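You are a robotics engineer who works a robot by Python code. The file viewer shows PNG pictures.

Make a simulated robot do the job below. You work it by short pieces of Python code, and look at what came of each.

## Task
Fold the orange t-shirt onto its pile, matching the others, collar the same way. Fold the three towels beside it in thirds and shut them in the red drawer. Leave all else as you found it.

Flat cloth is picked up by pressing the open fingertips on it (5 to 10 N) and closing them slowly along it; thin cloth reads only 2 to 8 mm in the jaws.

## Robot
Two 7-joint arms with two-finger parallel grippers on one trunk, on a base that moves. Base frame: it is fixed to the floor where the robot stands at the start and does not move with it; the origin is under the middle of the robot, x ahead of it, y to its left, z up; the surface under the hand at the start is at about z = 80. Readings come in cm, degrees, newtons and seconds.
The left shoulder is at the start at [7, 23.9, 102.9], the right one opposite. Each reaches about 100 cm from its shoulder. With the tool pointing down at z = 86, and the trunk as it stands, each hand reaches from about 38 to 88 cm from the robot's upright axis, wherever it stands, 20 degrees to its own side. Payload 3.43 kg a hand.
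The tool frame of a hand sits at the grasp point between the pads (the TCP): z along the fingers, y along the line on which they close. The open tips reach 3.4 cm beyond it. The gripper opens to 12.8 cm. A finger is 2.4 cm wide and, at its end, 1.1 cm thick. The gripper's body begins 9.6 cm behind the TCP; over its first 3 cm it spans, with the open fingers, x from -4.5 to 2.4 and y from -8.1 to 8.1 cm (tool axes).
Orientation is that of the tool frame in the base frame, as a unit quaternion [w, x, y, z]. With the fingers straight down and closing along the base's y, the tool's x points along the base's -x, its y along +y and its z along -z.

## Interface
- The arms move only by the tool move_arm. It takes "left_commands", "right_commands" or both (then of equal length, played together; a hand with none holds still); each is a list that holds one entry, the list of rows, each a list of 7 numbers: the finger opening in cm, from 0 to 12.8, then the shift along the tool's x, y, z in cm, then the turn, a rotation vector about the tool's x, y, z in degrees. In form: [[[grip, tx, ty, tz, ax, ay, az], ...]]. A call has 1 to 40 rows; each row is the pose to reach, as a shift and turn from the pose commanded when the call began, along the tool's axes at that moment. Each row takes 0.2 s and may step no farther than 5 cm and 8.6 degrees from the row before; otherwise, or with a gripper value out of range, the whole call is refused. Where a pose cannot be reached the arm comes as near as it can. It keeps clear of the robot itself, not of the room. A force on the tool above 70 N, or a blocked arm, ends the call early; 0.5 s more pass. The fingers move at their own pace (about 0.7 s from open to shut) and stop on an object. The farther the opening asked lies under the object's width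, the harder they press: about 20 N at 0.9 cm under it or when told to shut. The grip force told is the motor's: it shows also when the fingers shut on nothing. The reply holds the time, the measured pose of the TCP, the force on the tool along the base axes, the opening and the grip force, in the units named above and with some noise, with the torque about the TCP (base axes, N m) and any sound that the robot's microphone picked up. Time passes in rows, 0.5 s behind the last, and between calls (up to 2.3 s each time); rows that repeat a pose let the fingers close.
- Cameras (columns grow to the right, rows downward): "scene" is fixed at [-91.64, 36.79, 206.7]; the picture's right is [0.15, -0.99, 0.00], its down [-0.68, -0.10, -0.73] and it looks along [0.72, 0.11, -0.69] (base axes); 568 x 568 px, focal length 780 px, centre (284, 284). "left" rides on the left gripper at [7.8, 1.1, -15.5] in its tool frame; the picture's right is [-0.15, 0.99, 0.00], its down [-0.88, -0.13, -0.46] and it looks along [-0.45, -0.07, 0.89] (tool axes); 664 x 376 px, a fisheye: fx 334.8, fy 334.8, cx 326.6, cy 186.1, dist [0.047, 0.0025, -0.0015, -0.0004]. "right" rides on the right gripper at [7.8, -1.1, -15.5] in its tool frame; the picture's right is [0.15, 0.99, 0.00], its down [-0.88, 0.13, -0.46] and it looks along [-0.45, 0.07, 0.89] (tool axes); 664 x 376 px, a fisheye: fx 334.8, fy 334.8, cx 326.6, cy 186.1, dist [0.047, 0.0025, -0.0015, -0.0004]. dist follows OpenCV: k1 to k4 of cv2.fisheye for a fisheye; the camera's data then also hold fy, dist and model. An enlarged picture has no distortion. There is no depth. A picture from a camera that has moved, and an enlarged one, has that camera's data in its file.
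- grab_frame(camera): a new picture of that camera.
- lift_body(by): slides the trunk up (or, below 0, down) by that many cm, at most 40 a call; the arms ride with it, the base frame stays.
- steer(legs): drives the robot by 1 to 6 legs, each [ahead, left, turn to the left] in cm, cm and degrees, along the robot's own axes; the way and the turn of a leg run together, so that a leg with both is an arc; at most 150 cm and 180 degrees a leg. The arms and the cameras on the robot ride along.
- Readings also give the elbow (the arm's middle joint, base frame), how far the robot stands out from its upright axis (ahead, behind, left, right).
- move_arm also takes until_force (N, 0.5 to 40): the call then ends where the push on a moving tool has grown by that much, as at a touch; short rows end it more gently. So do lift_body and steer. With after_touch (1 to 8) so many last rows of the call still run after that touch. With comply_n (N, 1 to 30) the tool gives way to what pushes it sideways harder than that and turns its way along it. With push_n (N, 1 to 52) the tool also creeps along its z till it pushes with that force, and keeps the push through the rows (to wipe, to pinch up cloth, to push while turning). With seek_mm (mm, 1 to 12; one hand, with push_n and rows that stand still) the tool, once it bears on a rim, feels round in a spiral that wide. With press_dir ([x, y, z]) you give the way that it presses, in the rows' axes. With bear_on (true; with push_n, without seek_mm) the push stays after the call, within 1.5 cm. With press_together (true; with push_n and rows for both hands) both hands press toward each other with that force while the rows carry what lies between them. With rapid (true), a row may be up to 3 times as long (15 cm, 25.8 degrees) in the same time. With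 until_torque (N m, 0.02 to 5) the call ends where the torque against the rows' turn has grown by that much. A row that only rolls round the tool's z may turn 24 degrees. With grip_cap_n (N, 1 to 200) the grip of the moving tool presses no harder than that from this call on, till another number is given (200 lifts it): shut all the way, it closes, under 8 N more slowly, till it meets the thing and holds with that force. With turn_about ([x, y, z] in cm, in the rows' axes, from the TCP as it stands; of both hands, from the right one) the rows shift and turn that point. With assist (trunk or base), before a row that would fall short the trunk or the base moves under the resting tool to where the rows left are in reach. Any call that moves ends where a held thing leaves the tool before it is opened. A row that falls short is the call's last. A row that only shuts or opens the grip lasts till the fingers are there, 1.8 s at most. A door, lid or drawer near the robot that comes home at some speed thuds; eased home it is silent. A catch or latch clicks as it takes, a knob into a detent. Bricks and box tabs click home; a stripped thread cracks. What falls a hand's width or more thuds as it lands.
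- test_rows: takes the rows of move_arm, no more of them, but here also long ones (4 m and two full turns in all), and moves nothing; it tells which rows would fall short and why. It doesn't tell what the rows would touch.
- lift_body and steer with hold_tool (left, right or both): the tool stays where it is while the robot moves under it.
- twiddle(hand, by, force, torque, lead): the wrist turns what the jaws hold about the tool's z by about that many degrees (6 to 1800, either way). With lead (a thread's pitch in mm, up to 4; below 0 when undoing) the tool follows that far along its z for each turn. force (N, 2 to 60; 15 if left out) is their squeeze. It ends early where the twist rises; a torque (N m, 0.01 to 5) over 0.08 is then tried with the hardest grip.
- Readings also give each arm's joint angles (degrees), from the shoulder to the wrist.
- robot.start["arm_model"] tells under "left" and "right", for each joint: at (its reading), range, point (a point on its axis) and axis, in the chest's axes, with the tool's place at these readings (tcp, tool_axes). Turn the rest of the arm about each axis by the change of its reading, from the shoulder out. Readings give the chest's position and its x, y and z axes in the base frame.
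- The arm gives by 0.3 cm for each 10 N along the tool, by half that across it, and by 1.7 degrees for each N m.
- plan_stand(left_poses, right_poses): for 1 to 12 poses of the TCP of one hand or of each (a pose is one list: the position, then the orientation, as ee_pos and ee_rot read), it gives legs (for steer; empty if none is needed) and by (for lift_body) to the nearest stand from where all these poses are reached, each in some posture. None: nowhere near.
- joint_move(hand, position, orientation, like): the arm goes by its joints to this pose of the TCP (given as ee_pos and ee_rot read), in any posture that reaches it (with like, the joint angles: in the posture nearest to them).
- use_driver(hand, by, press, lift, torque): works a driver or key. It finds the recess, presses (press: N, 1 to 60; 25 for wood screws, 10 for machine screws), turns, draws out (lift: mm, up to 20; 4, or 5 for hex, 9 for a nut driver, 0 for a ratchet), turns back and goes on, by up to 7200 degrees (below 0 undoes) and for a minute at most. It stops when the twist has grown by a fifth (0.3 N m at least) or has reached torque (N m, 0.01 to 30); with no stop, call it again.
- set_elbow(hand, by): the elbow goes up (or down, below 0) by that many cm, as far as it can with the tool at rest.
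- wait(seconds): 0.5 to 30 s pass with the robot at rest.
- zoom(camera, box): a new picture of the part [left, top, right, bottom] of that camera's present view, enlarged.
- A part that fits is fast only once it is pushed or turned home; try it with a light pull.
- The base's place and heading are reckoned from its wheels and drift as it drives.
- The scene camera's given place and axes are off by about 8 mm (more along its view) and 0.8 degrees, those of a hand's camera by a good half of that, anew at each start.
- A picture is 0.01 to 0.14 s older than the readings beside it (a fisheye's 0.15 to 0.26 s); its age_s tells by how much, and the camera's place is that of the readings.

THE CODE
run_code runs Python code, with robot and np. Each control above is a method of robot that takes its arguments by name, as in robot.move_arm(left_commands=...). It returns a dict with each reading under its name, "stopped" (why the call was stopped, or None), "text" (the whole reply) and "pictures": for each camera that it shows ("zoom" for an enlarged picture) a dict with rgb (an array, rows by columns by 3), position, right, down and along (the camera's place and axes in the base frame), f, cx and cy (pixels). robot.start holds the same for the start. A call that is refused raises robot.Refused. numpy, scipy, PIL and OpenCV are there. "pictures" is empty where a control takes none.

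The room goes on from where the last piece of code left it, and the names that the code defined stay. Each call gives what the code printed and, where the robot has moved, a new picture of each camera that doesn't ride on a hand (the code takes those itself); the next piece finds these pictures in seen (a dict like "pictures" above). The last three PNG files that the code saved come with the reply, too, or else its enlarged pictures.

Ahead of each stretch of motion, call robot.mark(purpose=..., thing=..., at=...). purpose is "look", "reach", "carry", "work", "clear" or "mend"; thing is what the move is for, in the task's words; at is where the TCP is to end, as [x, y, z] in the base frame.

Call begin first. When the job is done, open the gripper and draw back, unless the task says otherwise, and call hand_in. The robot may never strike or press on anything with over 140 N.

Request:
begin()

```text
The code runs in /workdir/runs/start0.
clock: 0.0
left_ee_pos: [41.24, 43.69, 97.26]
left_ee_rot: [-0.001, 0.0, 1.0, -0.001]
left_force: [0.0, 0.0, 0.0]
left_moment: [0.0, 0.0, 0.0]
left_gripper_width: 12.81
left_grip_force: 0.2
left_joint angles: [149.3, 75.0, -126.4, 122.8, 112.9, -100.8, 45.2]
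left_elbow: [15.6, 64.7, 113.6]
right_ee_pos: [59.41, 10.0, 97.07]
right_ee_rot: [-0.001, 0.0, 1.0, -0.001]
right_force: [0.0, 0.0, 0.0]
right_moment: [0.0, 0.0, 0.0]
right_gripper_width: 12.81
right_grip_force: 0.0
right_joint angles: [106.7, 1.4, -86.2, 76.0, 105.2, -97.9, 76.2]
right_elbow: [48.0, -21.7, 115.4]
trunk travel left (down, up): [-50.9, 43.1]
robot x, y, heading: [0.33, -0.39, -0.1]
stands out: [64.0, 30.0, 73.0, 30.0]
chest position: [0.37, 0.22, 102.83]
chest axes: [[1.0, 0.0, -0.0036], [0.0, 1.0, -0.0022], [0.0036, 0.0022, 1.0]]
at 0 s; pictures: scene
```

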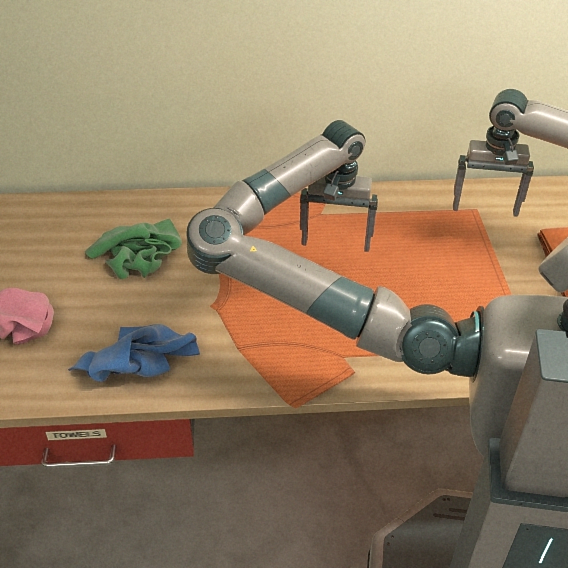

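```python
import numpy as np, cv2, json
from PIL import Image
print(robot.start.keys())
print(robot.start['arm_model'])
for k,v in robot.start['pictures'].items():
    print(k,{a:b for a,b in v.items() if a!='rgb'})
L=robot.grab_frame(camera='left'); R=robot.grab_frame(camera='right')
print(L['text']); 
for n,r in (('left',L),('right',R)):
    p=r['pictures'][n]
    print({a:b for a,b in p.items() if a!='rgb'})
    Image.fromarray(p['rgb']).resize((1328,752),Image.LANCZOS).save(n+'.png')
Image.fromarray(robot.start['pictures']['scene']['rgb']).resize((1136,1136),Image.LANCZOS).save('s.png')
```

```text
dict_keys(['stopped', 'text', 'clock', 'left_ee_pos', 'left_ee_rot', 'left_force', 'left_moment', 'left_gripper_width', 'left_grip_force', 'left_joint angles', 'left_elbow', 'right_ee_pos', 'right_ee_rot', 'right_force', 'right_moment', 'right_gripper_width', 'right_grip_force', 'right_joint angles', 'right_elbow', 'trunk travel left (down, up)', 'robot x, y, heading', 'stands out', 'chest position', 'chest axes', 'pictures', 'arm_model'])
{'left': {'at': [149.3, 75.04, -126.39, 122.78, 112.93, -100.78, 45.22], 'range': [[-66.0, 170.0], [-23.0, 147.0], [-147.0, 147.0], [2.0, 144.0], [-164.0, 164.0], [-115.0, 115.0], [-172.0, 172.0]], 'point': [[6.63, 16.1, 0.09], [6.63, 23.72, 0.11], [8.32, 36.13, 3.0], [15.2, 64.41, 10.94], [24.6, 59.17, 14.23], [40.41, 43.19, 18.55], [40.44, 43.21, 13.05]], 'axis': [[0.0, -1.0, -0.0022], [-0.8617, -0.0011, 0.5074], [-0.131, -0.9656, -0.2246], [0.4029, 0.1551, -0.902], [-0.6907, 0.6982, -0.1884], [-0.71, -0.7041, -0.0063], [-0.0054, -0.0034, 1.0]], 'slides': [False, False, False, False, False, False, False], 'tcp': [40.54, 43.27, -5.05], 'tool_axes': [[-1.0, 0.0004, -0.0054], [0.0004, 1.0, 0.0035], [0.0054, 0.0034, -1.0]]}, 'right': {'at':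 [106.73, 1.41, -86.19, 76.0, 105.21, -97.87, 76.23], 'range': [[-66.0, 170.0], [-23.0, 147.0], [-147.0, 147.0], [2.0, 144.0], [-164.0, 164.0], [-115.0, 115.0], [-172.0, 172.0]], 'point': [[6.63, -16.55, 0.02], [6.63, -24.17, 0.01], [18.92, -24.49, 3.75], [47.62, -22.0, 12.72], [53.18, -12.51, 15.1], [58.57, 9.5, 18.33], [58.6, 9.52, 12.83]], 'axis': [[0.0, -1.0, -0.0022], [0.2913, 0.0021, -0.9566], [0.9564, -0.0253, 0.2911], [-0.2922, -0.0685, 0.9539], [0.2354, 0.9616, 0.1412], [0.9711, -0.2385, 0.0052], [0.0061, 0.003, -1.0]], 'slides': [False, False, False, False, False, False, False], 'tcp': [58.71, 9.57, -5.27], 'tool_axes': [[-1.0, 0.0005, -0.0061], [0.0005, 1.0, 0.003], [0.0061, 0.003, -1.0]]}}
scene {'position': array([-91.64,  36.79, 206.7 ]), 'right': array([ 0.1451, -0.9894,  0.    ]), 'down': array([-0.6807, -0.0998, -0.7258]), 'along': array([ 0.7181,  0.1053, -0.6879]), 'f': 780.3, 'cx': 284.0, 'cy': 284.0, 'age_s': 0.092}
right {'position': array([ 51.74,   8.93, 112.56]), 'right': array([-0.1461,  0.9893, -0.0027]), 'down': array([0.8805, 0.1313, 0.4554]), 'along': array([ 0.4509,  0.0642, -0.8903]), 'f': 334.8, 'cx': 326.6, 'cy': 186.1, 'fy': 334.8, 'dist': array([ 0.047 ,  0.0025, -0.0015, -0.0004]), 'model': 'fisheye', 'age_s': 0.224}
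left {'position': array([ 33.53,  44.79, 112.82]), 'right': array([ 0.1464,  0.9893, -0.0021]), 'down': array([ 0.8808, -0.1294,  0.4556]), 'along': array([ 0.4505, -0.0686, -0.8901]), 'f': 334.8, 'cx': 326.6, 'cy': 186.1, 'fy': 334.8, 'dist': array([ 0.047 ,  0.0025, -0.0015, -0.0004]), 'model': 'fisheye', 'age_s': 0.239}
taken
{'position': array([ 33.53,  44.79, 112.82]), 'right': array([ 0.1464,  0.9893, -0.0021]), 'down': array([ 0.8808, -0.1294,  0.4556]), 'along': array([ 0.4505, -0.0686, -0.8901]), 'f': 334.8, 'cx': 326.6, 'cy': 186.1, 'fy': 334.8, 'dist': array([ 0.047 ,  0.0025, -0.0015, -0.0004]), 'model': 'fisheye', 'age_s': 0.239}
{'position': array([ 51.74,   8.93, 112.56]), 'right': array([-0.1461,  0.9893, -0.0027]), 'down': array([0.8805, 0.1313, 0.4554]), 'along': array([ 0.4509,  0.0642, -0.8903]), 'f': 334.8, 'cx': 326.6, 'cy': 186.1, 'fy': 334.8, 'dist': array([ 0.047 ,  0.0025, -0.0015, -0.0004]), 'model': 'fisheye', 'age_s': 0.224}
at 0 s; pictures: left.png, right.png, s.png
```

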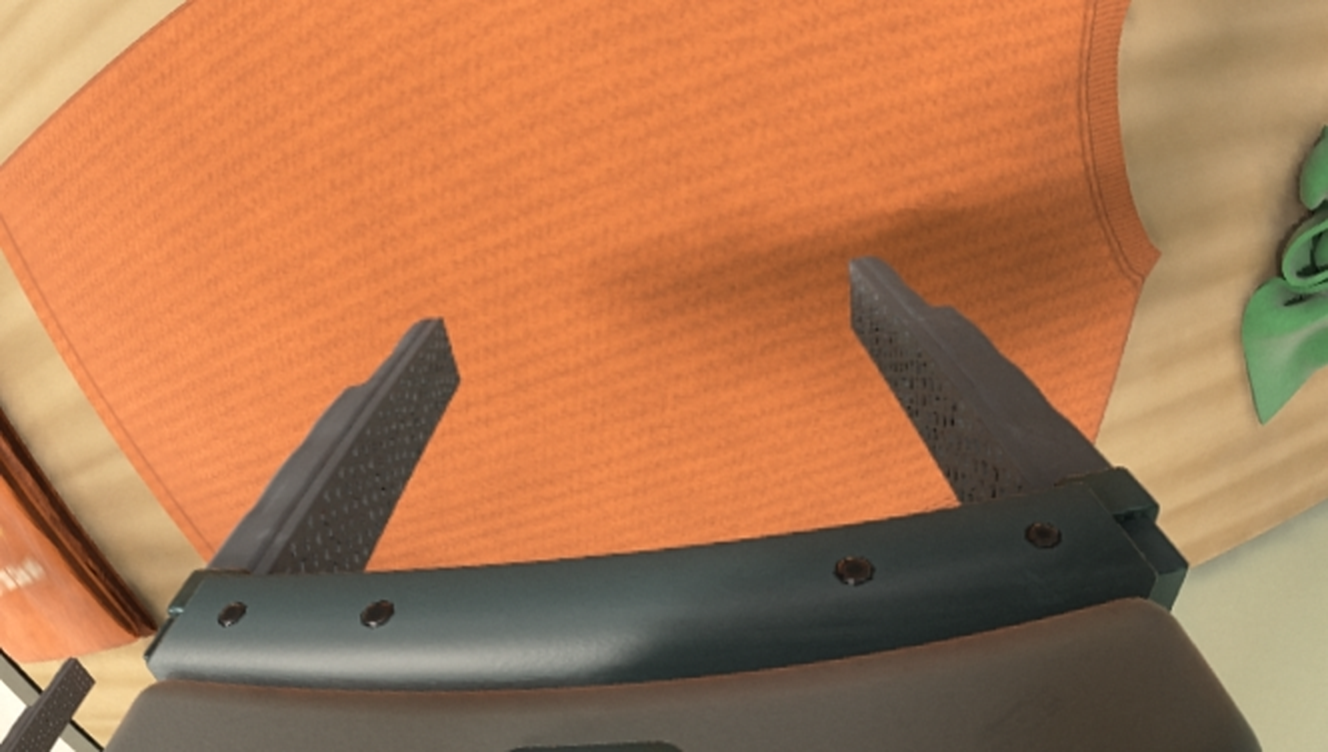

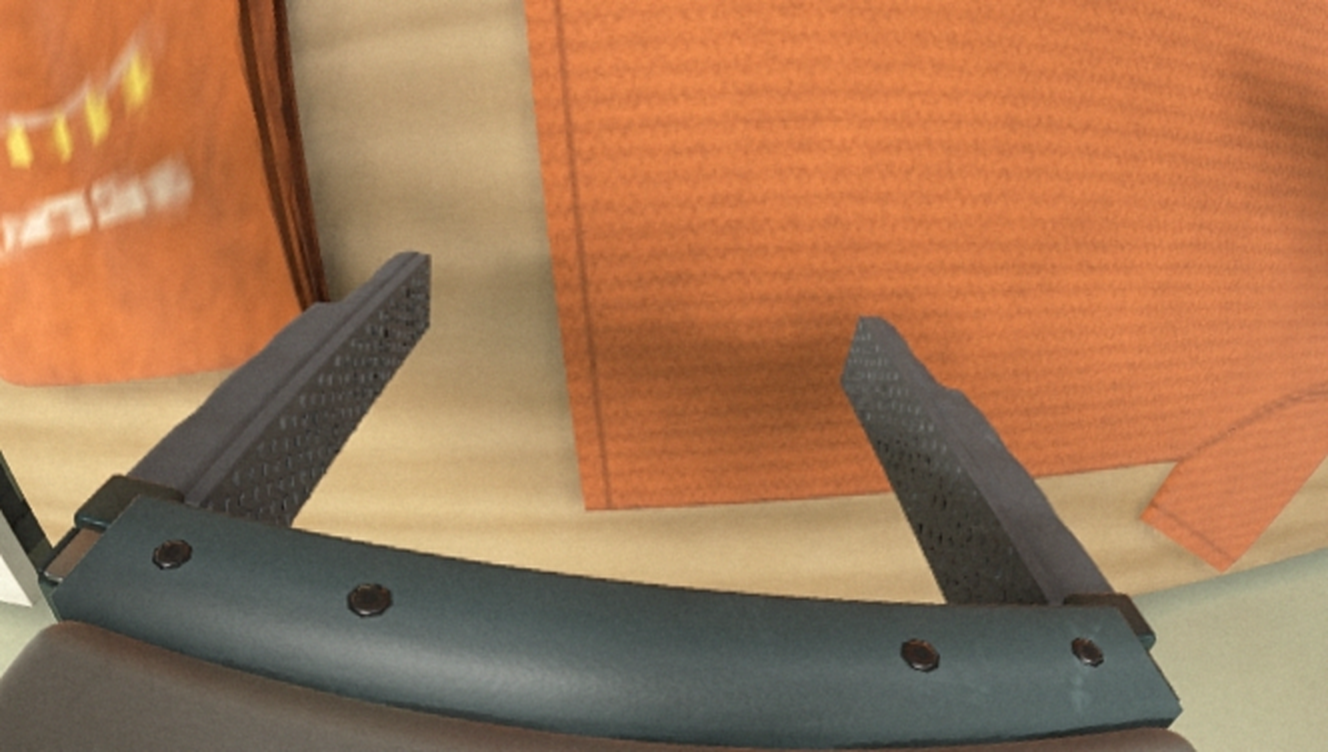

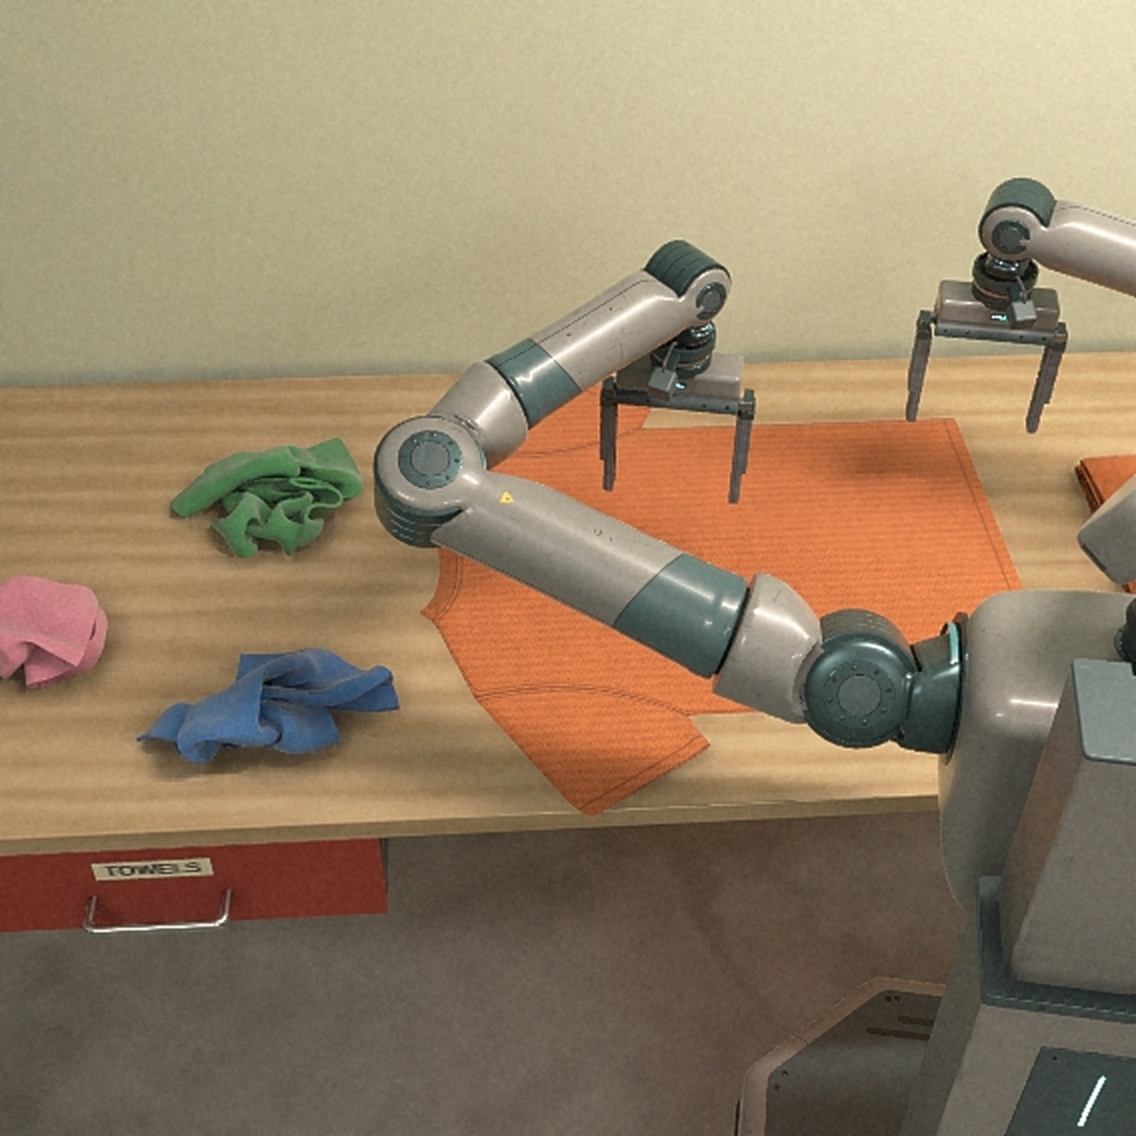

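```python
from scipy.spatial.transform import Rotation as Rot
def proj(p,P):
    P=np.asarray(P,float); d=P-p['position']
    x=d@p['right']; y=d@p['down']; z=d@p['along']
    if p.get('model')=='fisheye':
        r=np.sqrt(x*x+y*y)+1e-9; th=np.arctan2(r,z); k=p['dist']
        td=th*(1+k[0]*th**2+k[1]*th**4+k[2]*th**6+k[3]*th**8)
        u=p['cx']+p['f']*td*x/r; v=p['cy']+p['fy']*td*y/r
        bad=th>1.45
    else:
        u=p['cx']+p['f']*x/z; v=p['cy']+p['f']*y/z; bad=z<=0
    u=np.where(bad,-1e4,u); v=np.where(bad,-1e4,v)
    return np.stack([u,v],-1)
def ray(p,u,v):
    a=(u-p['cx'])/p['f']; b=(v-p['cy'])/p.get('fy',p['f'])
    if p.get('model')=='fisheye':
        td=np.hypot(a,b)+1e-12; th=td; k=p['dist']
        for _ in range(20): th=td/(1+k[0]*th**2+k[1]*th**4+k[2]*th**6+k[3]*th**8)
        d=np.array([np.sin(th)*a/td,np.sin(th)*b/td,np.cos(th)])
    else: d=np.array([a,b,1.])
    d=d[0]*p['right']+d[1]*p['down']+d[2]*p['along']
    return d/np.linalg.norm(d)
def unp(p,u,v,z=80.):
    d=ray(p,u,v); t=(z-p['position'][2])/d[2]
    return p['position']+t*d
def ortho(p,x0,x1,y0,y1,z=80.,s=10,grid=10,fn=None):
    # up = +x, left = +y
    xs=x1-(np.arange(int((x1-x0)*s))+.5)/s; ys=y1-(np.arange(int((y1-y0)*s))+.5)/s
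    X,Y=np.meshgrid(xs,ys,indexing='ij')
    uv=proj(p,np.stack([X,Y,np.full_like(X,z)],-1)).astype(np.float32)
    im=cv2.remap(np.ascontiguousarray(p['rgb']),uv[...,0],uv[...,1],cv2.INTER_CUBIC)
    if grid:
        ov=im.copy()
        for x in range(int(np.ceil(x0/grid)*grid),int(x1)+1,grid):
            r=int((x1-x)*s); cv2.line(ov,(0,r),(im.shape[1],r),(255,255,255),1)
        for y in range(int(np.ceil(y0/grid)*grid),int(y1)+1,grid):
            c=int((y1-y)*s); cv2.line(ov,(c,0),(c,im.shape[0]),(255,255,255),1)
        im=cv2.addWeighted(ov,.35,im,.65,0)
        for x in range(int(np.ceil(x0/grid)*grid),int(x1)+1,grid):
            cv2.putText(im,str(x),(2,int((x1-x)*s)-2),0,.45,(0,255,255),1)
        for y in range(int(np.ceil(y0/grid)*grid),int(y1)+1,grid):
            cv2.putText(im,str(y),(int((y1-y)*s)+2,12),0,.45,(0,255,255),1)
    if fn: Image.fromarray(im).save(fn)
    return im
S0=robot.start['pictures']['scene']; L0=L['pictures']['left']; R0=R['pictures']['right']
ortho(S0,10,105,-30,135,s=8,fn='a.png')
ortho(L0,10,105,-40,100,s=8,fn='b.png')
ortho(R0,10,105,-60,80,s=8,fn='c.png')
```

```text
at 0 s; pictures: a.png, b.png, c.png
```

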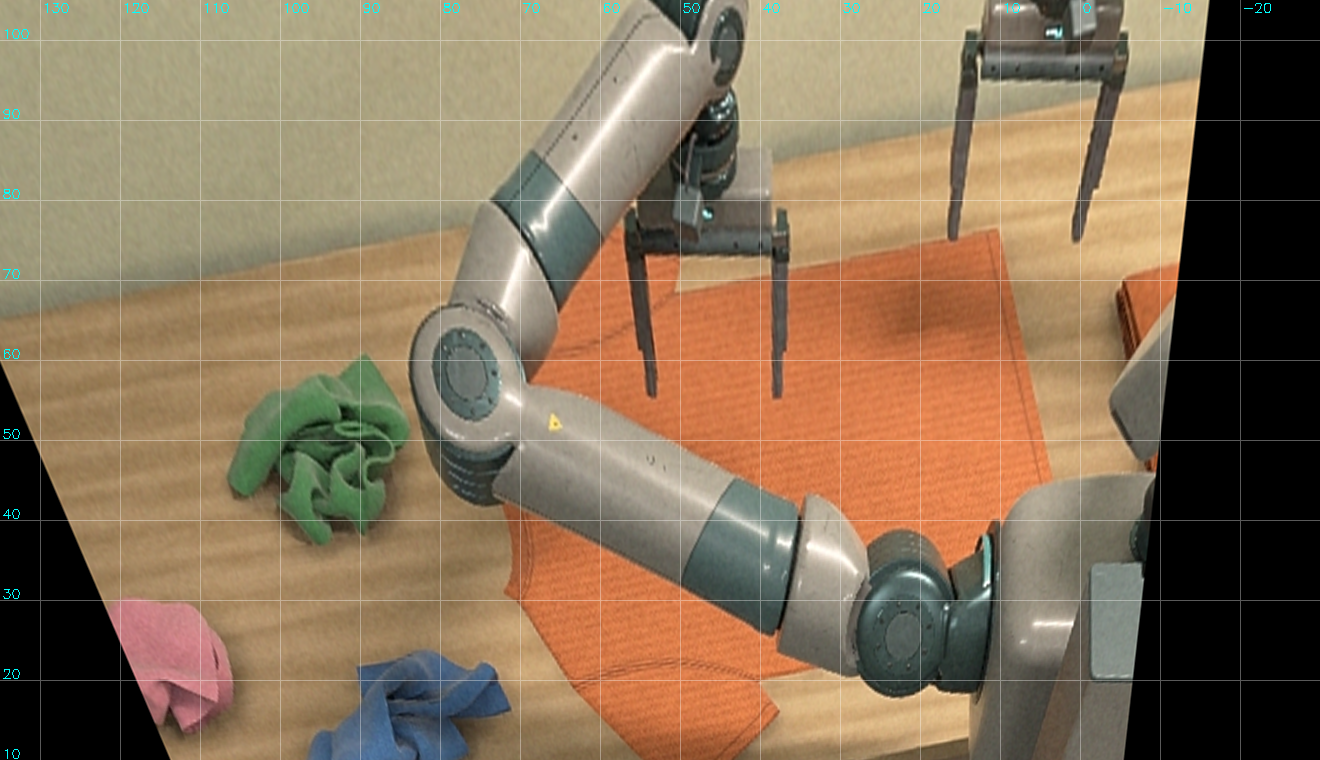

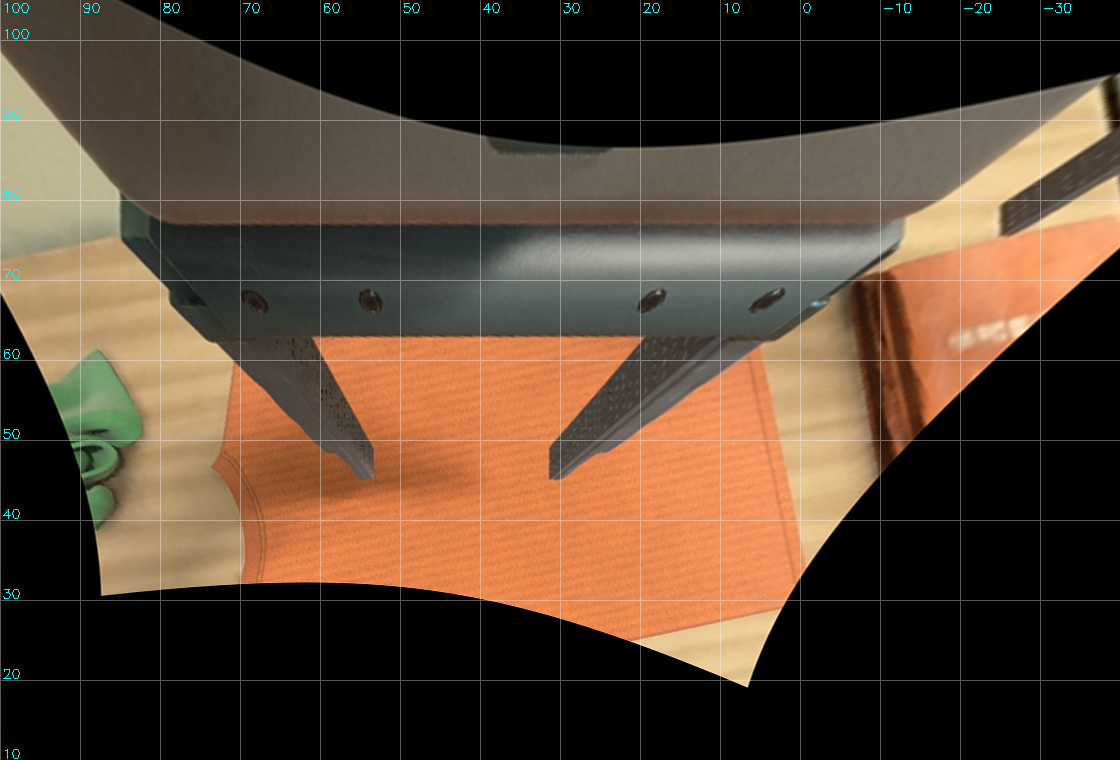

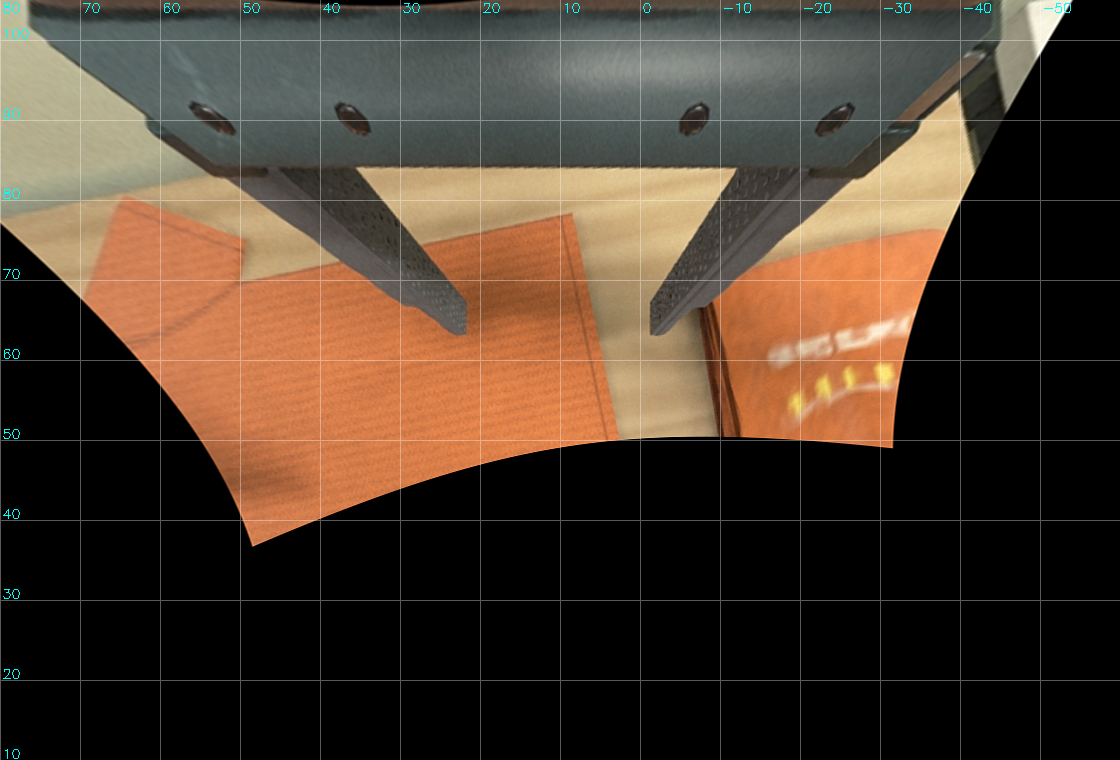

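```python
z1=robot.zoom(camera='scene',box=[0,190,230,420])
z2=robot.zoom(camera='scene',box=[440,170,568,298])
z3=robot.zoom(camera='scene',box=[0,380,230,568])
for z in (z1,z2,z3): print(z['pictures']['zoom']['rgb'].shape, {a:b for a,b in z['pictures']['zoom'].items() if a!='rgb'})
```

```text
(568, 568, 3) {'position': array([-91.64,  36.79, 206.7 ]), 'right': array([ 0.1451, -0.9894,  0.    ]), 'down': array([-0.6807, -0.0998, -0.7258]), 'along': array([ 0.7181,  0.1053, -0.6879]), 'f': 1927.0, 'cx': 701.4, 'cy': 232.1, 'age_s': 0.092}
(568, 568, 3) {'position': array([-91.64,  36.79, 206.7 ]), 'right': array([ 0.1451, -0.9894,  0.    ]), 'down': array([-0.6807, -0.0998, -0.7258]), 'along': array([ 0.7181,  0.1053, -0.6879]), 'f': 3462.5, 'cx': -692.2, 'cy': 505.9, 'age_s': 0.092}
(568, 568, 3) {'position': array([-91.64,  36.79, 206.7 ]), 'right': array([ 0.1451, -0.9894,  0.    ]), 'down': array([-0.6807, -0.0998, -0.7258]), 'along': array([ 0.7181,  0.1053, -0.6879]), 'f': 1927.0, 'cx': 701.4, 'cy': -133.4, 'age_s': 0.092}
at 0 s; pictures: 004_zoom.png, 005_zoom.png, 006_zoom.png
```

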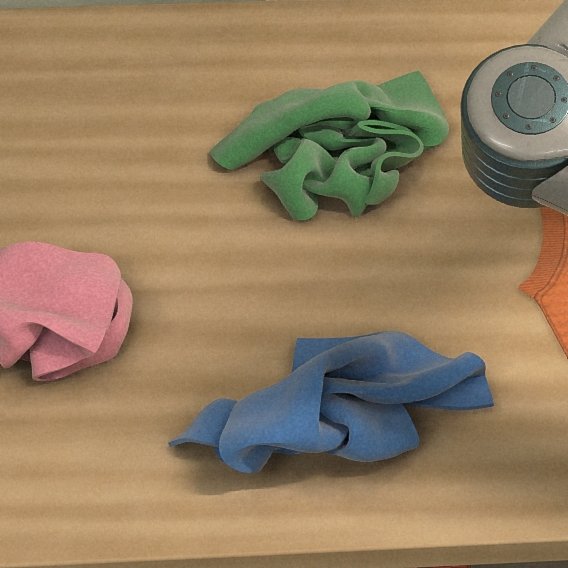

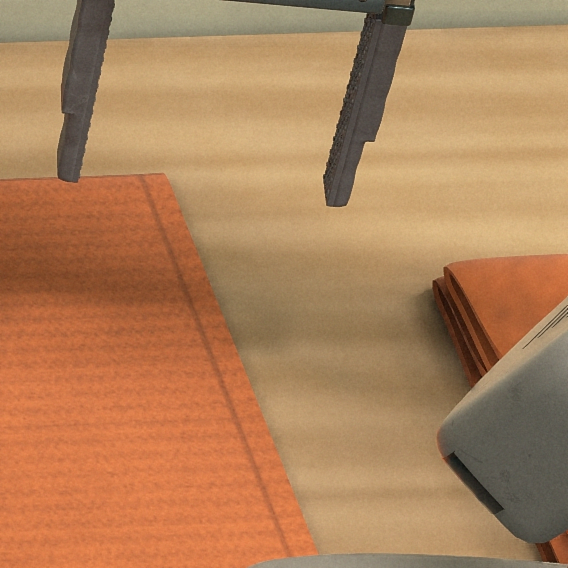

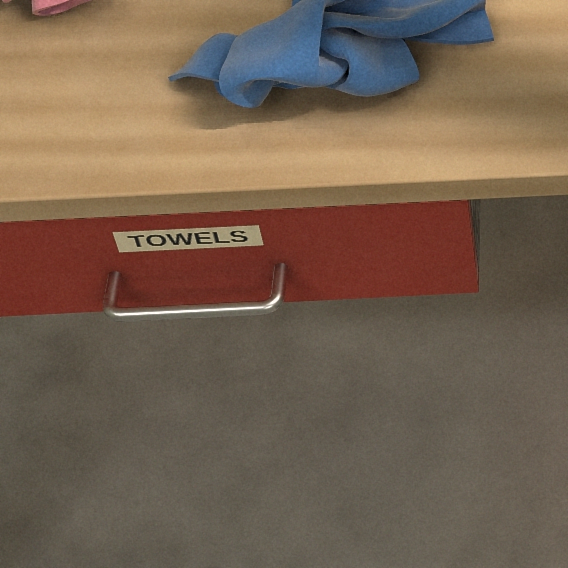

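```python
import time
import os; print(os.cpu_count())
def big(p,box,k,fn):
    l,t,r,b=box
    im=Image.fromarray(p['rgb']).crop(box).resize(((r-l)*k,(b-t)*k),Image.BICUBIC); im.save(fn)
for n,pts in dict(back=[(0,193.5),(210,187),(567,175.5)],front=[(0,419),(230,409.5),(468,398)]).items():
    P=np.array([unp(S0,*q) for q in pts]); print(n,P.round(1), np.degrees(np.arctan2(P[-1,0]-P[0,0],-(P[-1,1]-P[0,1]))))
for n,q in dict(hemfar=(477,209.5),armpitfar=(321,214),nearcollar=(210.5,305.5),nearsh=(238,348),slv1=(294,408),slv2=(355.5,372),armpit=(346,358)).items():
    print(n,unp(S0,*q).round(1))
for n,q in dict(hemfar=(586/2,509/2),armpitfar=(1177/2,462/2),slv2=(1142/2,517/2),slv1=(1224/2,571/2)).items():
    print('R',n,unp(R0,*q).round(1))
for n,q in dict(collarfar=(1161/2,254/2),hemnear=(-3,180/2)).items():
    print('L',n,unp(L0,*q).round(1))
# finger tips
for h,p,st in (('left',L0,robot.start),('right',R0,robot.start)):
    pos=np.array(st[h+'_ee_pos']); q=st[h+'_ee_rot']; Rm=Rot.from_quat([q[1],q[2],q[3],q[0]]).as_matrix()
    for sy in (-1,1):
        for sx in (-1,1):
            P=pos+Rm@np.array([sx*1.2,sy*6.4,3.4]); print(h,sx,sy,(proj(p,P)*2).round(0),(proj(S0,P)*2).round(0))
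```

```text
2
back [[ 64.5 136.9  80. ]
 [ 75.6  81.6  80. ]
 [ 95.2 -14.9  80. ]] 11.395737323149131
front [[ -6.4 106.6  80. ]
 [  2.6  61.6  80. ]
 [ 12.5  14.   80. ]] 11.547234190913903
hemfar [76.1 10.2 80. ]
armpitfar [68.3 50.5 80. ]
nearcollar [31.1 71.8 80. ]
nearsh [19.2 63.1 80. ]
slv1 [ 4.9 48.9 80. ]
slv2 [16.1 37.3 80. ]
armpit [19.7 39.7 80. ]
R hemfar [78.3  8.5 80. ]
R armpitfar [69.9 50.1 80. ]
R slv2 [74.9 49.6 80. ]
R slv1 [80.5 64.7 80. ]
L collarfar [46.7 73.7 80. ]
L hemnear [29.7  1.2 80. ]
left -1 -1 [467. 378.] [738. 483.]
left 1 -1 [447. 310.] [737. 497.]
left -1 1 [861. 325.] [624. 473.]
left 1 1 [860. 253.] [622. 487.]
right -1 -1 [446. 325.] [1035.  413.]
right 1 -1 [448. 252.] [1036.  425.]
right -1 1 [842. 378.] [925. 403.]
right 1 1 [862. 310.] [925. 415.]
at 0 s; pictures: none, as the robot has not moved
```

```python
src=r'''
import numpy as np, cv2
from PIL import Image
from scipy.spatial.transform import Rotation as Rot, Slerp
from scipy.interpolate import CubicSpline, PchipInterpolator
TH=np.radians(11.5)
RT=np.array([[np.cos(TH),-np.sin(TH),0],[np.sin(TH),np.cos(TH),0],[0,0,1]])   # table -> base
def t2b(p): return np.asarray(p,float)@RT.T
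def b2t(p): return np.asarray(p,float)@RT
RDOWN=np.array([[-1.,0,0],[0,1,0],[0,0,-1]])
def ori(yaw=0,tu=0,tv=0):
    """tool rotation in the table frame. yaw about z; tu>0: fingers point toward +u; tv>0: fingers point toward +v"""
    lean=Rot.from_rotvec(np.radians([tv,-tu,0])).as_matrix()
    return lean@Rot.from_euler('z',yaw,degrees=True).as_matrix()@RDOWN
def q2R(q): return Rot.from_quat([q[1],q[2],q[3],q[0]]).as_matrix()
def R2q(Rm):
    q=Rot.from_matrix(Rm).as_quat(); return [q[3],q[0],q[1],q[2]]
ST={}
CMD={}
GRIP={'left':12.8,'right':12.8}
def upd(r):
    for k,v in r.items():
        if k not in('pictures','text'): ST[k]=v
def meas(h): return b2t(ST[h+'_ee_pos']), RT.T@q2R(ST[h+'_ee_rot'])
def sync(h=None):
    for k in ([h] if h else ['left','right']): CMD[k]=meas(k)
def rows_of(h,poses):
    p0,R0_=CMD[h]; out=[]
    for p,Rm,g in poses:
        out.append([float(np.clip(g,0,12.8))]+[float(x) for x in R0_.T@(np.asarray(p)-p0)]+[float(x) for x in np.degrees(Rot.from_matrix(R0_.T@Rm).as_rotvec())])
    return out
def dense(h,wps,N=400,smooth=True):
    """wps: list of (p,R,g); None keeps the former. returns dense path & waypoint-parameter"""
    P=[CMD[h][0]];RR=[CMD[h][1]];G=[GRIP[h]]
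    for p,Rm,g in wps:
        P.append(P[-1] if p is None else np.asarray(p,float)); RR.append(RR[-1] if Rm is None else Rm); G.append(G[-1] if g is None else g)
    return np.array(P),Rot.from_matrix(np.array(RR)),np.array(G,float)
def plan(paths,step=4.0,astep=7.5,ease=True,smooth=True,nmin=1):
    """paths: {hand: wps} with equal numbers of waypoints -> {hand: poses}"""
    D={h:dense(h,w) for h,w in paths.items()}
    n=len(next(iter(D.values()))[0])
    seg=np.zeros(n-1)+1e-3
    for P,RR,G in D.values():
        seg=np.maximum(seg,np.maximum(np.linalg.norm(np.diff(P,axis=0),axis=1)/step,np.degrees((RR[:-1].inv()*RR[1:]).magnitude())/astep))
    k=np.r_[0,np.cumsum(seg)]; s=np.linspace(0,k[-1],1200)
    F={}
    for h,(P,RR,G) in D.items():
        f=PchipInterpolator(k,P) if (smooth and n>2) else (lambda x,P=P: np.stack([np.interp(x,k,P[:,i]) for i in range(3)],-1))
        F[h]=(f,Slerp(k,RR),G)
    ds=np.zeros(len(s)-1)+1e-9
    for f,sl,G in F.values():
        pp=f(s); rr=sl(s)
        ds=np.maximum(ds,np.maximum(np.linalg.norm(np.diff(pp,axis=0),axis=1)/step,np.degrees((rr[:-1].inv()*rr[1:]).magnitude())/astep))
    c=np.r_[0,np.cumsum(ds)]; T=c[-1]
    if ease and T>1.5:
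        m=max(nmin,int(np.ceil(T+1.0))); w=np.ones(m); w[0]=.55; w[-1]=.45
    else:
        m=max(nmin,int(np.ceil(T))); w=np.ones(m)
    cs=np.cumsum(w)/w.sum()*T; ss=np.clip(np.interp(cs,c,s),0,k[-1]); ss[-1]=k[-1]
    return {h:[(f(x),sl(x).as_matrix(),float(np.interp(x,k,G))) for x in ss] for h,(f,sl,G) in F.items()}
def brief(r):
    s=''
    for h in('left','right'):
        if h+'_ee_pos' in r:
            p,Rm=meas(h)
            s+=f"{h}: p{p.round(1)} z{Rm[:,2].round(2)} F{np.round(b2t(r[h+'_force']),1)} w{r[h+'_gripper_width']} gf{r[h+'_grip_force']} elb{b2t(r[h+'_elbow']).round(0)} q{np.round(r[h+'_joint angles']).astype(int)}\n"
    extra=[l for l in r['text'].split('\n') if not any(l.startswith(x) for x in('left_','right_','chest','stands','clock','trunk travel','robot x'))]
    print(s+f"t={r.get('clock')} stopped={r['stopped']} base={r.get('robot x, y, heading')} chestz={r.get('chest position',[0,0,0])[2]}",' | '.join(extra))
def test(poses):
    n=len(next(iter(poses.values())))
    idx=np.unique(np.linspace(0,n-1,min(n,40)).round().astype(int))
    r=robot.test_rows(**{h+'_commands':[rows_of(h,[p[i] for i in idx])] for h,p in poses.items()}); print(n,'rows:',r['text']); return r
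def run(poses,quiet=False,**kw):
    n=len(next(iter(poses.values()))); i=0
    while i<n:
        part={h:p[i:i+40] for h,p in poses.items()}
        r=robot.move_arm(**{h+'_commands':[rows_of(h,p)] for h,p in part.items()},**kw); upd(r)
        for h,p in part.items():
            GRIP[h]=p[-1][2]; CMD[h]=(np.array(p[-1][0]),p[-1][1])
            pm,Rm=meas(h)
            if r['stopped'] or 'push_n' in kw or 'comply_n' in kw or np.linalg.norm(pm-CMD[h][0])>0.8: sync(h)
        i+=40
        if r['stopped']: break
    if not quiet: brief(r)
    return r
def go(left=None,right=None,step=4.0,astep=7.5,smooth=True,ease=True,dry=False,nmin=1,hold=0,**kw):
    ps=plan({h:w for h,w in(('left',left),('right',right)) if w is not None},step,astep,ease,smooth,nmin)
    if hold: ps={h:p+[p[-1]]*hold for h,p in ps.items()}
    if dry: return test(ps)
    return run(ps,**kw)
def mark(purpose,thing,at): robot.mark(purpose=purpose,thing=thing,at=[round(float(x),1) for x in t2b(at)])
def basepose():
    x,y,hd=ST['robot x, y, heading']; p=b2t([x,y,0]); return p[0],p[1],hd-np.degrees(TH)
def drive(u,v,hd=0.,**kw):
    u0,v0,h0=basepose(); a=np.radians(hd-h0); d=np.array([u-u0,v-v0]); c,s=np.cos(np.radians(h0)+a/2),np.sin(np.radians(h0)+a/2)
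    k=1 if abs(a)<1e-4 else (a/2)/np.sin(a/2)
    leg=[float(k*(c*d[0]+s*d[1])),float(k*(-s*d[0]+c*d[1])),float(hd-h0)]
    r=robot.steer(legs=[leg],**kw); upd(r); sync(); brief(r); print('base(table)',np.round(basepose(),1)); return r
def lift(by,**kw):
    r=robot.lift_body(by=float(by),**kw); upd(r); sync(); brief(r); return r
def totable(p):
    q=dict(p)
    for k in('position','right','down','along'): q[k]=b2t(p[k])
    return q
PIC={}
def grab(c,name=None):
    p=totable(robot.grab_frame(camera=c)['pictures'][c]); p['cam']=c; p['st']=dict(ST)
    if name: PIC[name]=p
    return p
def zoom(c,box):
    p=totable(robot.zoom(camera=c,box=[int(x) for x in box])['pictures']['zoom']); p['cam']=c; return p
def show(p,fn,k=2,rot=False):
    im=Image.fromarray(p['rgb']); im=im.resize((int(im.width*k),int(im.height*k)),Image.LANCZOS)
    if rot: im=im.rotate(180)
    im.save(fn)
'''
open('/workdir/h.py','w').write(src); exec(src)
upd(robot.start); sync()
print(meas('left')[0],meas('right')[0],basepose())
for n,p in (('S0',S0),('L0',L0),('R0',R0)): PIC[n]=totable(p); PIC[n]['st']=dict(ST)
go(right=[([50,-32,112],ori(0,-22),12.8)],dry=True)
go(right=[([50,-32,108],ori(0,-15),12.8)],dry=True)
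ortho(PIC['S0'],5,100,-35,130,s=8,fn='a.png')
```

```text
[49.12247987 34.59097673 97.26      ] [60.21100605 -2.04520194 97.07      ] (np.float64(0.24562165810216685), np.float64(-0.44796205315979865), np.float64(-11.6))
10 rows: every row is in reach
10 rows: every row is in reach
at 0 s; pictures: scene, a.png
```

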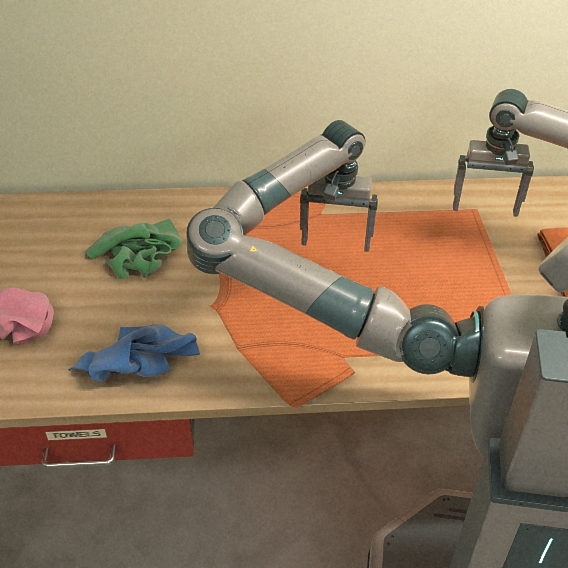

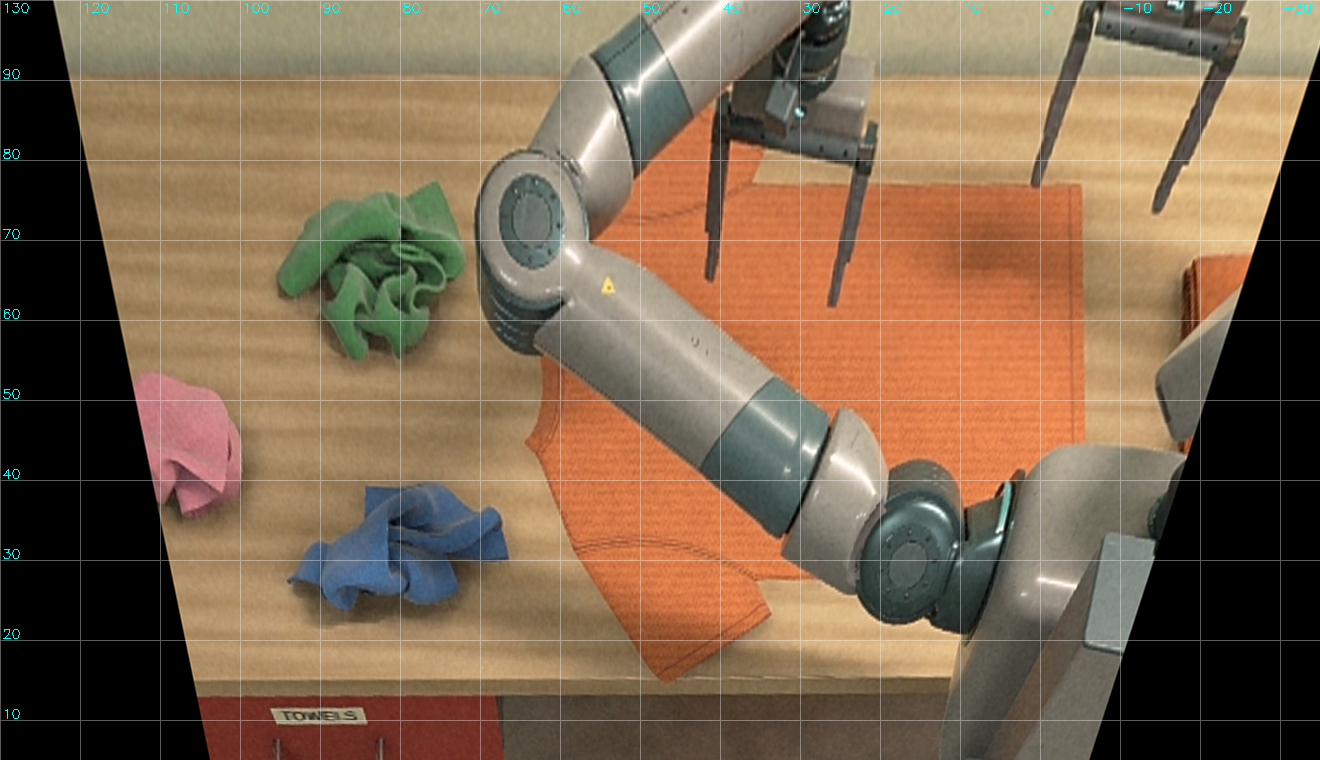

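```python
mark('look','pile of orange t-shirts',[47,-31,110])
go(right=[([47,-31,110],ori(0,-16),12.8)])
p=grab('right','pile1'); show(p,'a.png',2,True)
ortho(p,15,95,-85,15,z=83,s=10,fn='b.png')
```

```text
left: p[49.1 34.6 97.2] z[-0. -0. -1.] F[ 0.1 -0.2 -0.2] w12.81 gf0.1 elb[ 28.  60. 114.] q[ 149   75 -126  122  113 -101   45]
right: p[ 46.9 -31.  110. ] z[-0.27  0.   -0.96] F[ 0.7  1.5 -0.4] w12.81 gf0.0 elb[ 26. -51. 127.] q[ 131   33 -108   89  135 -109   44]
t=3.1 stopped=None base=[0.33, -0.39, -0.1] chestz=102.78 right joints allow a turn about the tool's z of: [150.0, -220.0]
at 3 s; pictures: scene, a.png, b.png
```

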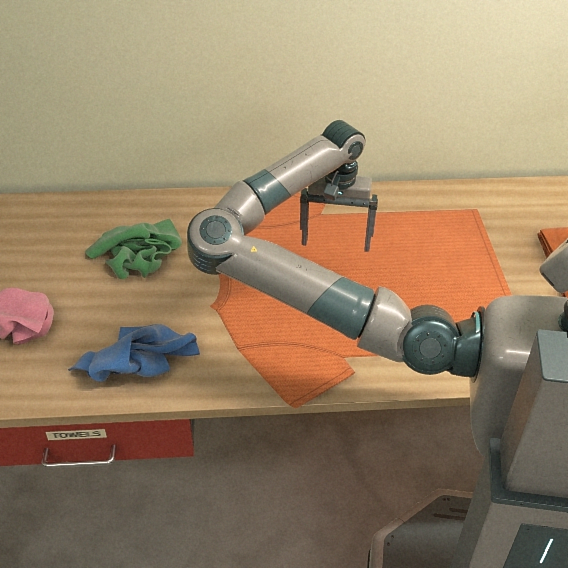

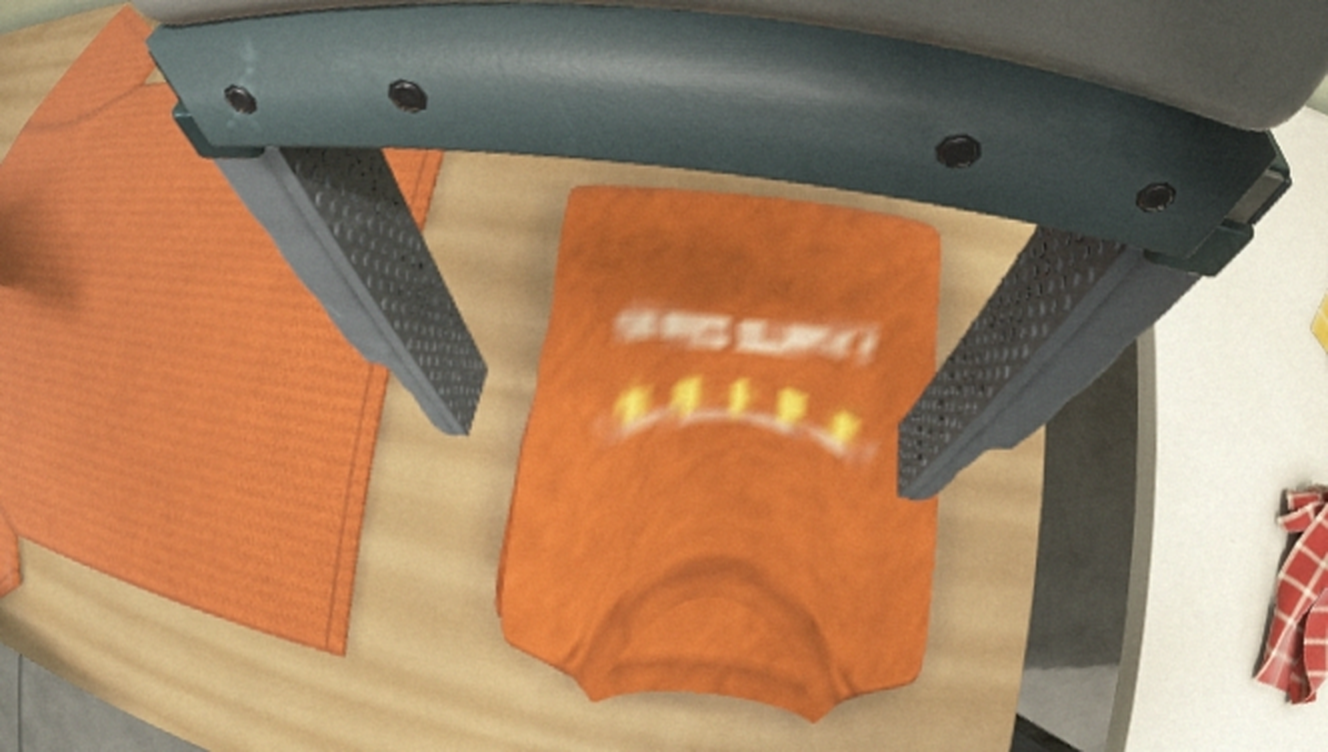

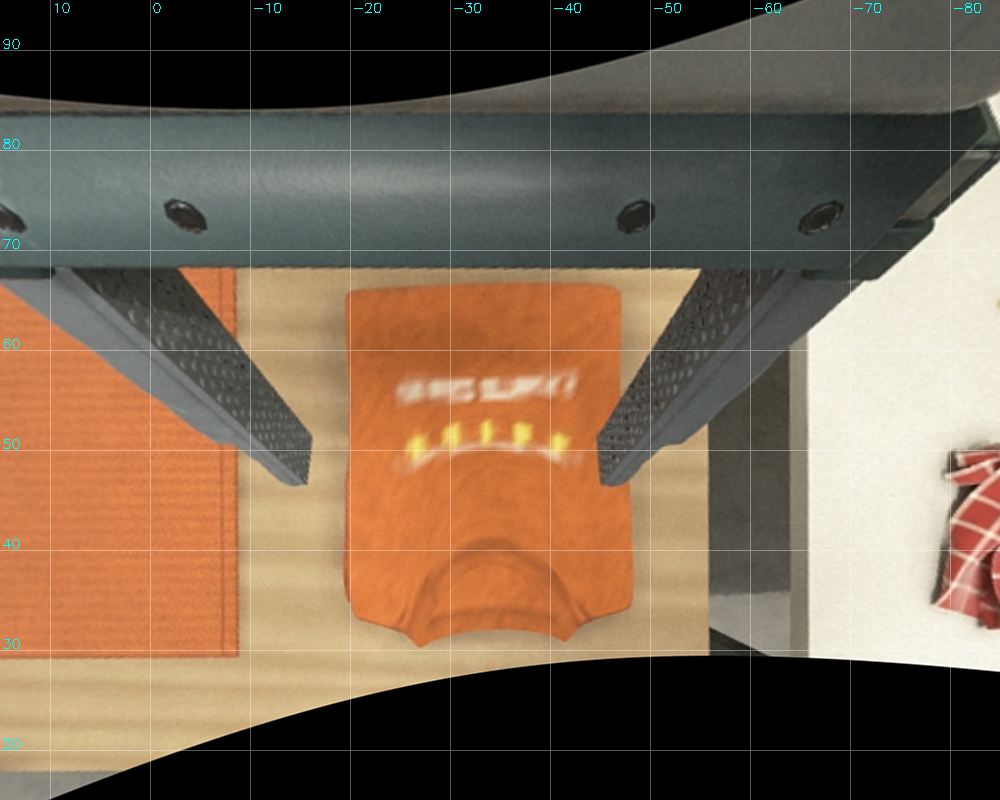

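```python
from scipy.optimize import least_squares
def crops(p,pts,fn,r=14,k=10):
    tiles=[]
    for (u,v) in pts:
        M=np.array([[1/k,0,u-r],[0,1/k,v-r]],np.float32)
        t=cv2.warpAffine(np.ascontiguousarray(p['rgb']),M,(2*r*k,2*r*k),flags=cv2.INTER_CUBIC|cv2.WARP_INVERSE_MAP)
        cv2.drawMarker(t,(r*k,r*k),(0,255,255),cv2.MARKER_CROSS,14,1); cv2.putText(t,f'{u:.1f},{v:.1f}',(3,14),0,.5,(255,255,255),1)
        tiles.append(t)
    while len(tiles)%5: tiles.append(np.zeros_like(tiles[0]))
    Image.fromarray(np.vstack([np.hstack(tiles[i:i+5]) for i in range(0,len(tiles),5)])).save(fn)
f=lambda x,y:((1328-x)/2-.5,(752-y)/2-.5)
g=lambda x,y:(x/2-.5,y/2-.5)
P1=dict(hemnear=f(346,656),slvfar1=f(130,3),armpitfar=f(143,85),armpitnear=f(17,537),slvnear2=f(22,583),y1=f(632,402),y2=f(686,398),y3=f(739,400),y4=f(791,404),t1=f(470,435),t2=f(487,366),t3=f(898,497),t4=f(898,425),pc=f(571,188))
crops(PIC['pile1'],list(P1.values()),'a.png')
PR=dict(hemfar=g(586,509),armpitfar=g(1177,462),slvfar2=g(1142,517),slvfar1=g(1224,571),y1=g(136,80),y2=g(96,116),y3=g(63,138),y4=g(18,146))
crops(PIC['R0'],list(PR.values()),'b.png')
PS=dict(hemfar=(477,209),armpitfar=(321,214),nearcollar=(210,305.5),nearsh=(238,348),slvnear1=(294,408),slvnear2=(355,372),armpitnear=(346,358),gc=(170,218),pc=(540,229.5),ft1=(305,244),ft2=(367,250),ft3=(455.5,210),ft4=(516,215.5))
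crops(PIC['S0'],list(PS.values()),'c.png')
```

```text
at 3 s; pictures: a.png, b.png, c.png
```

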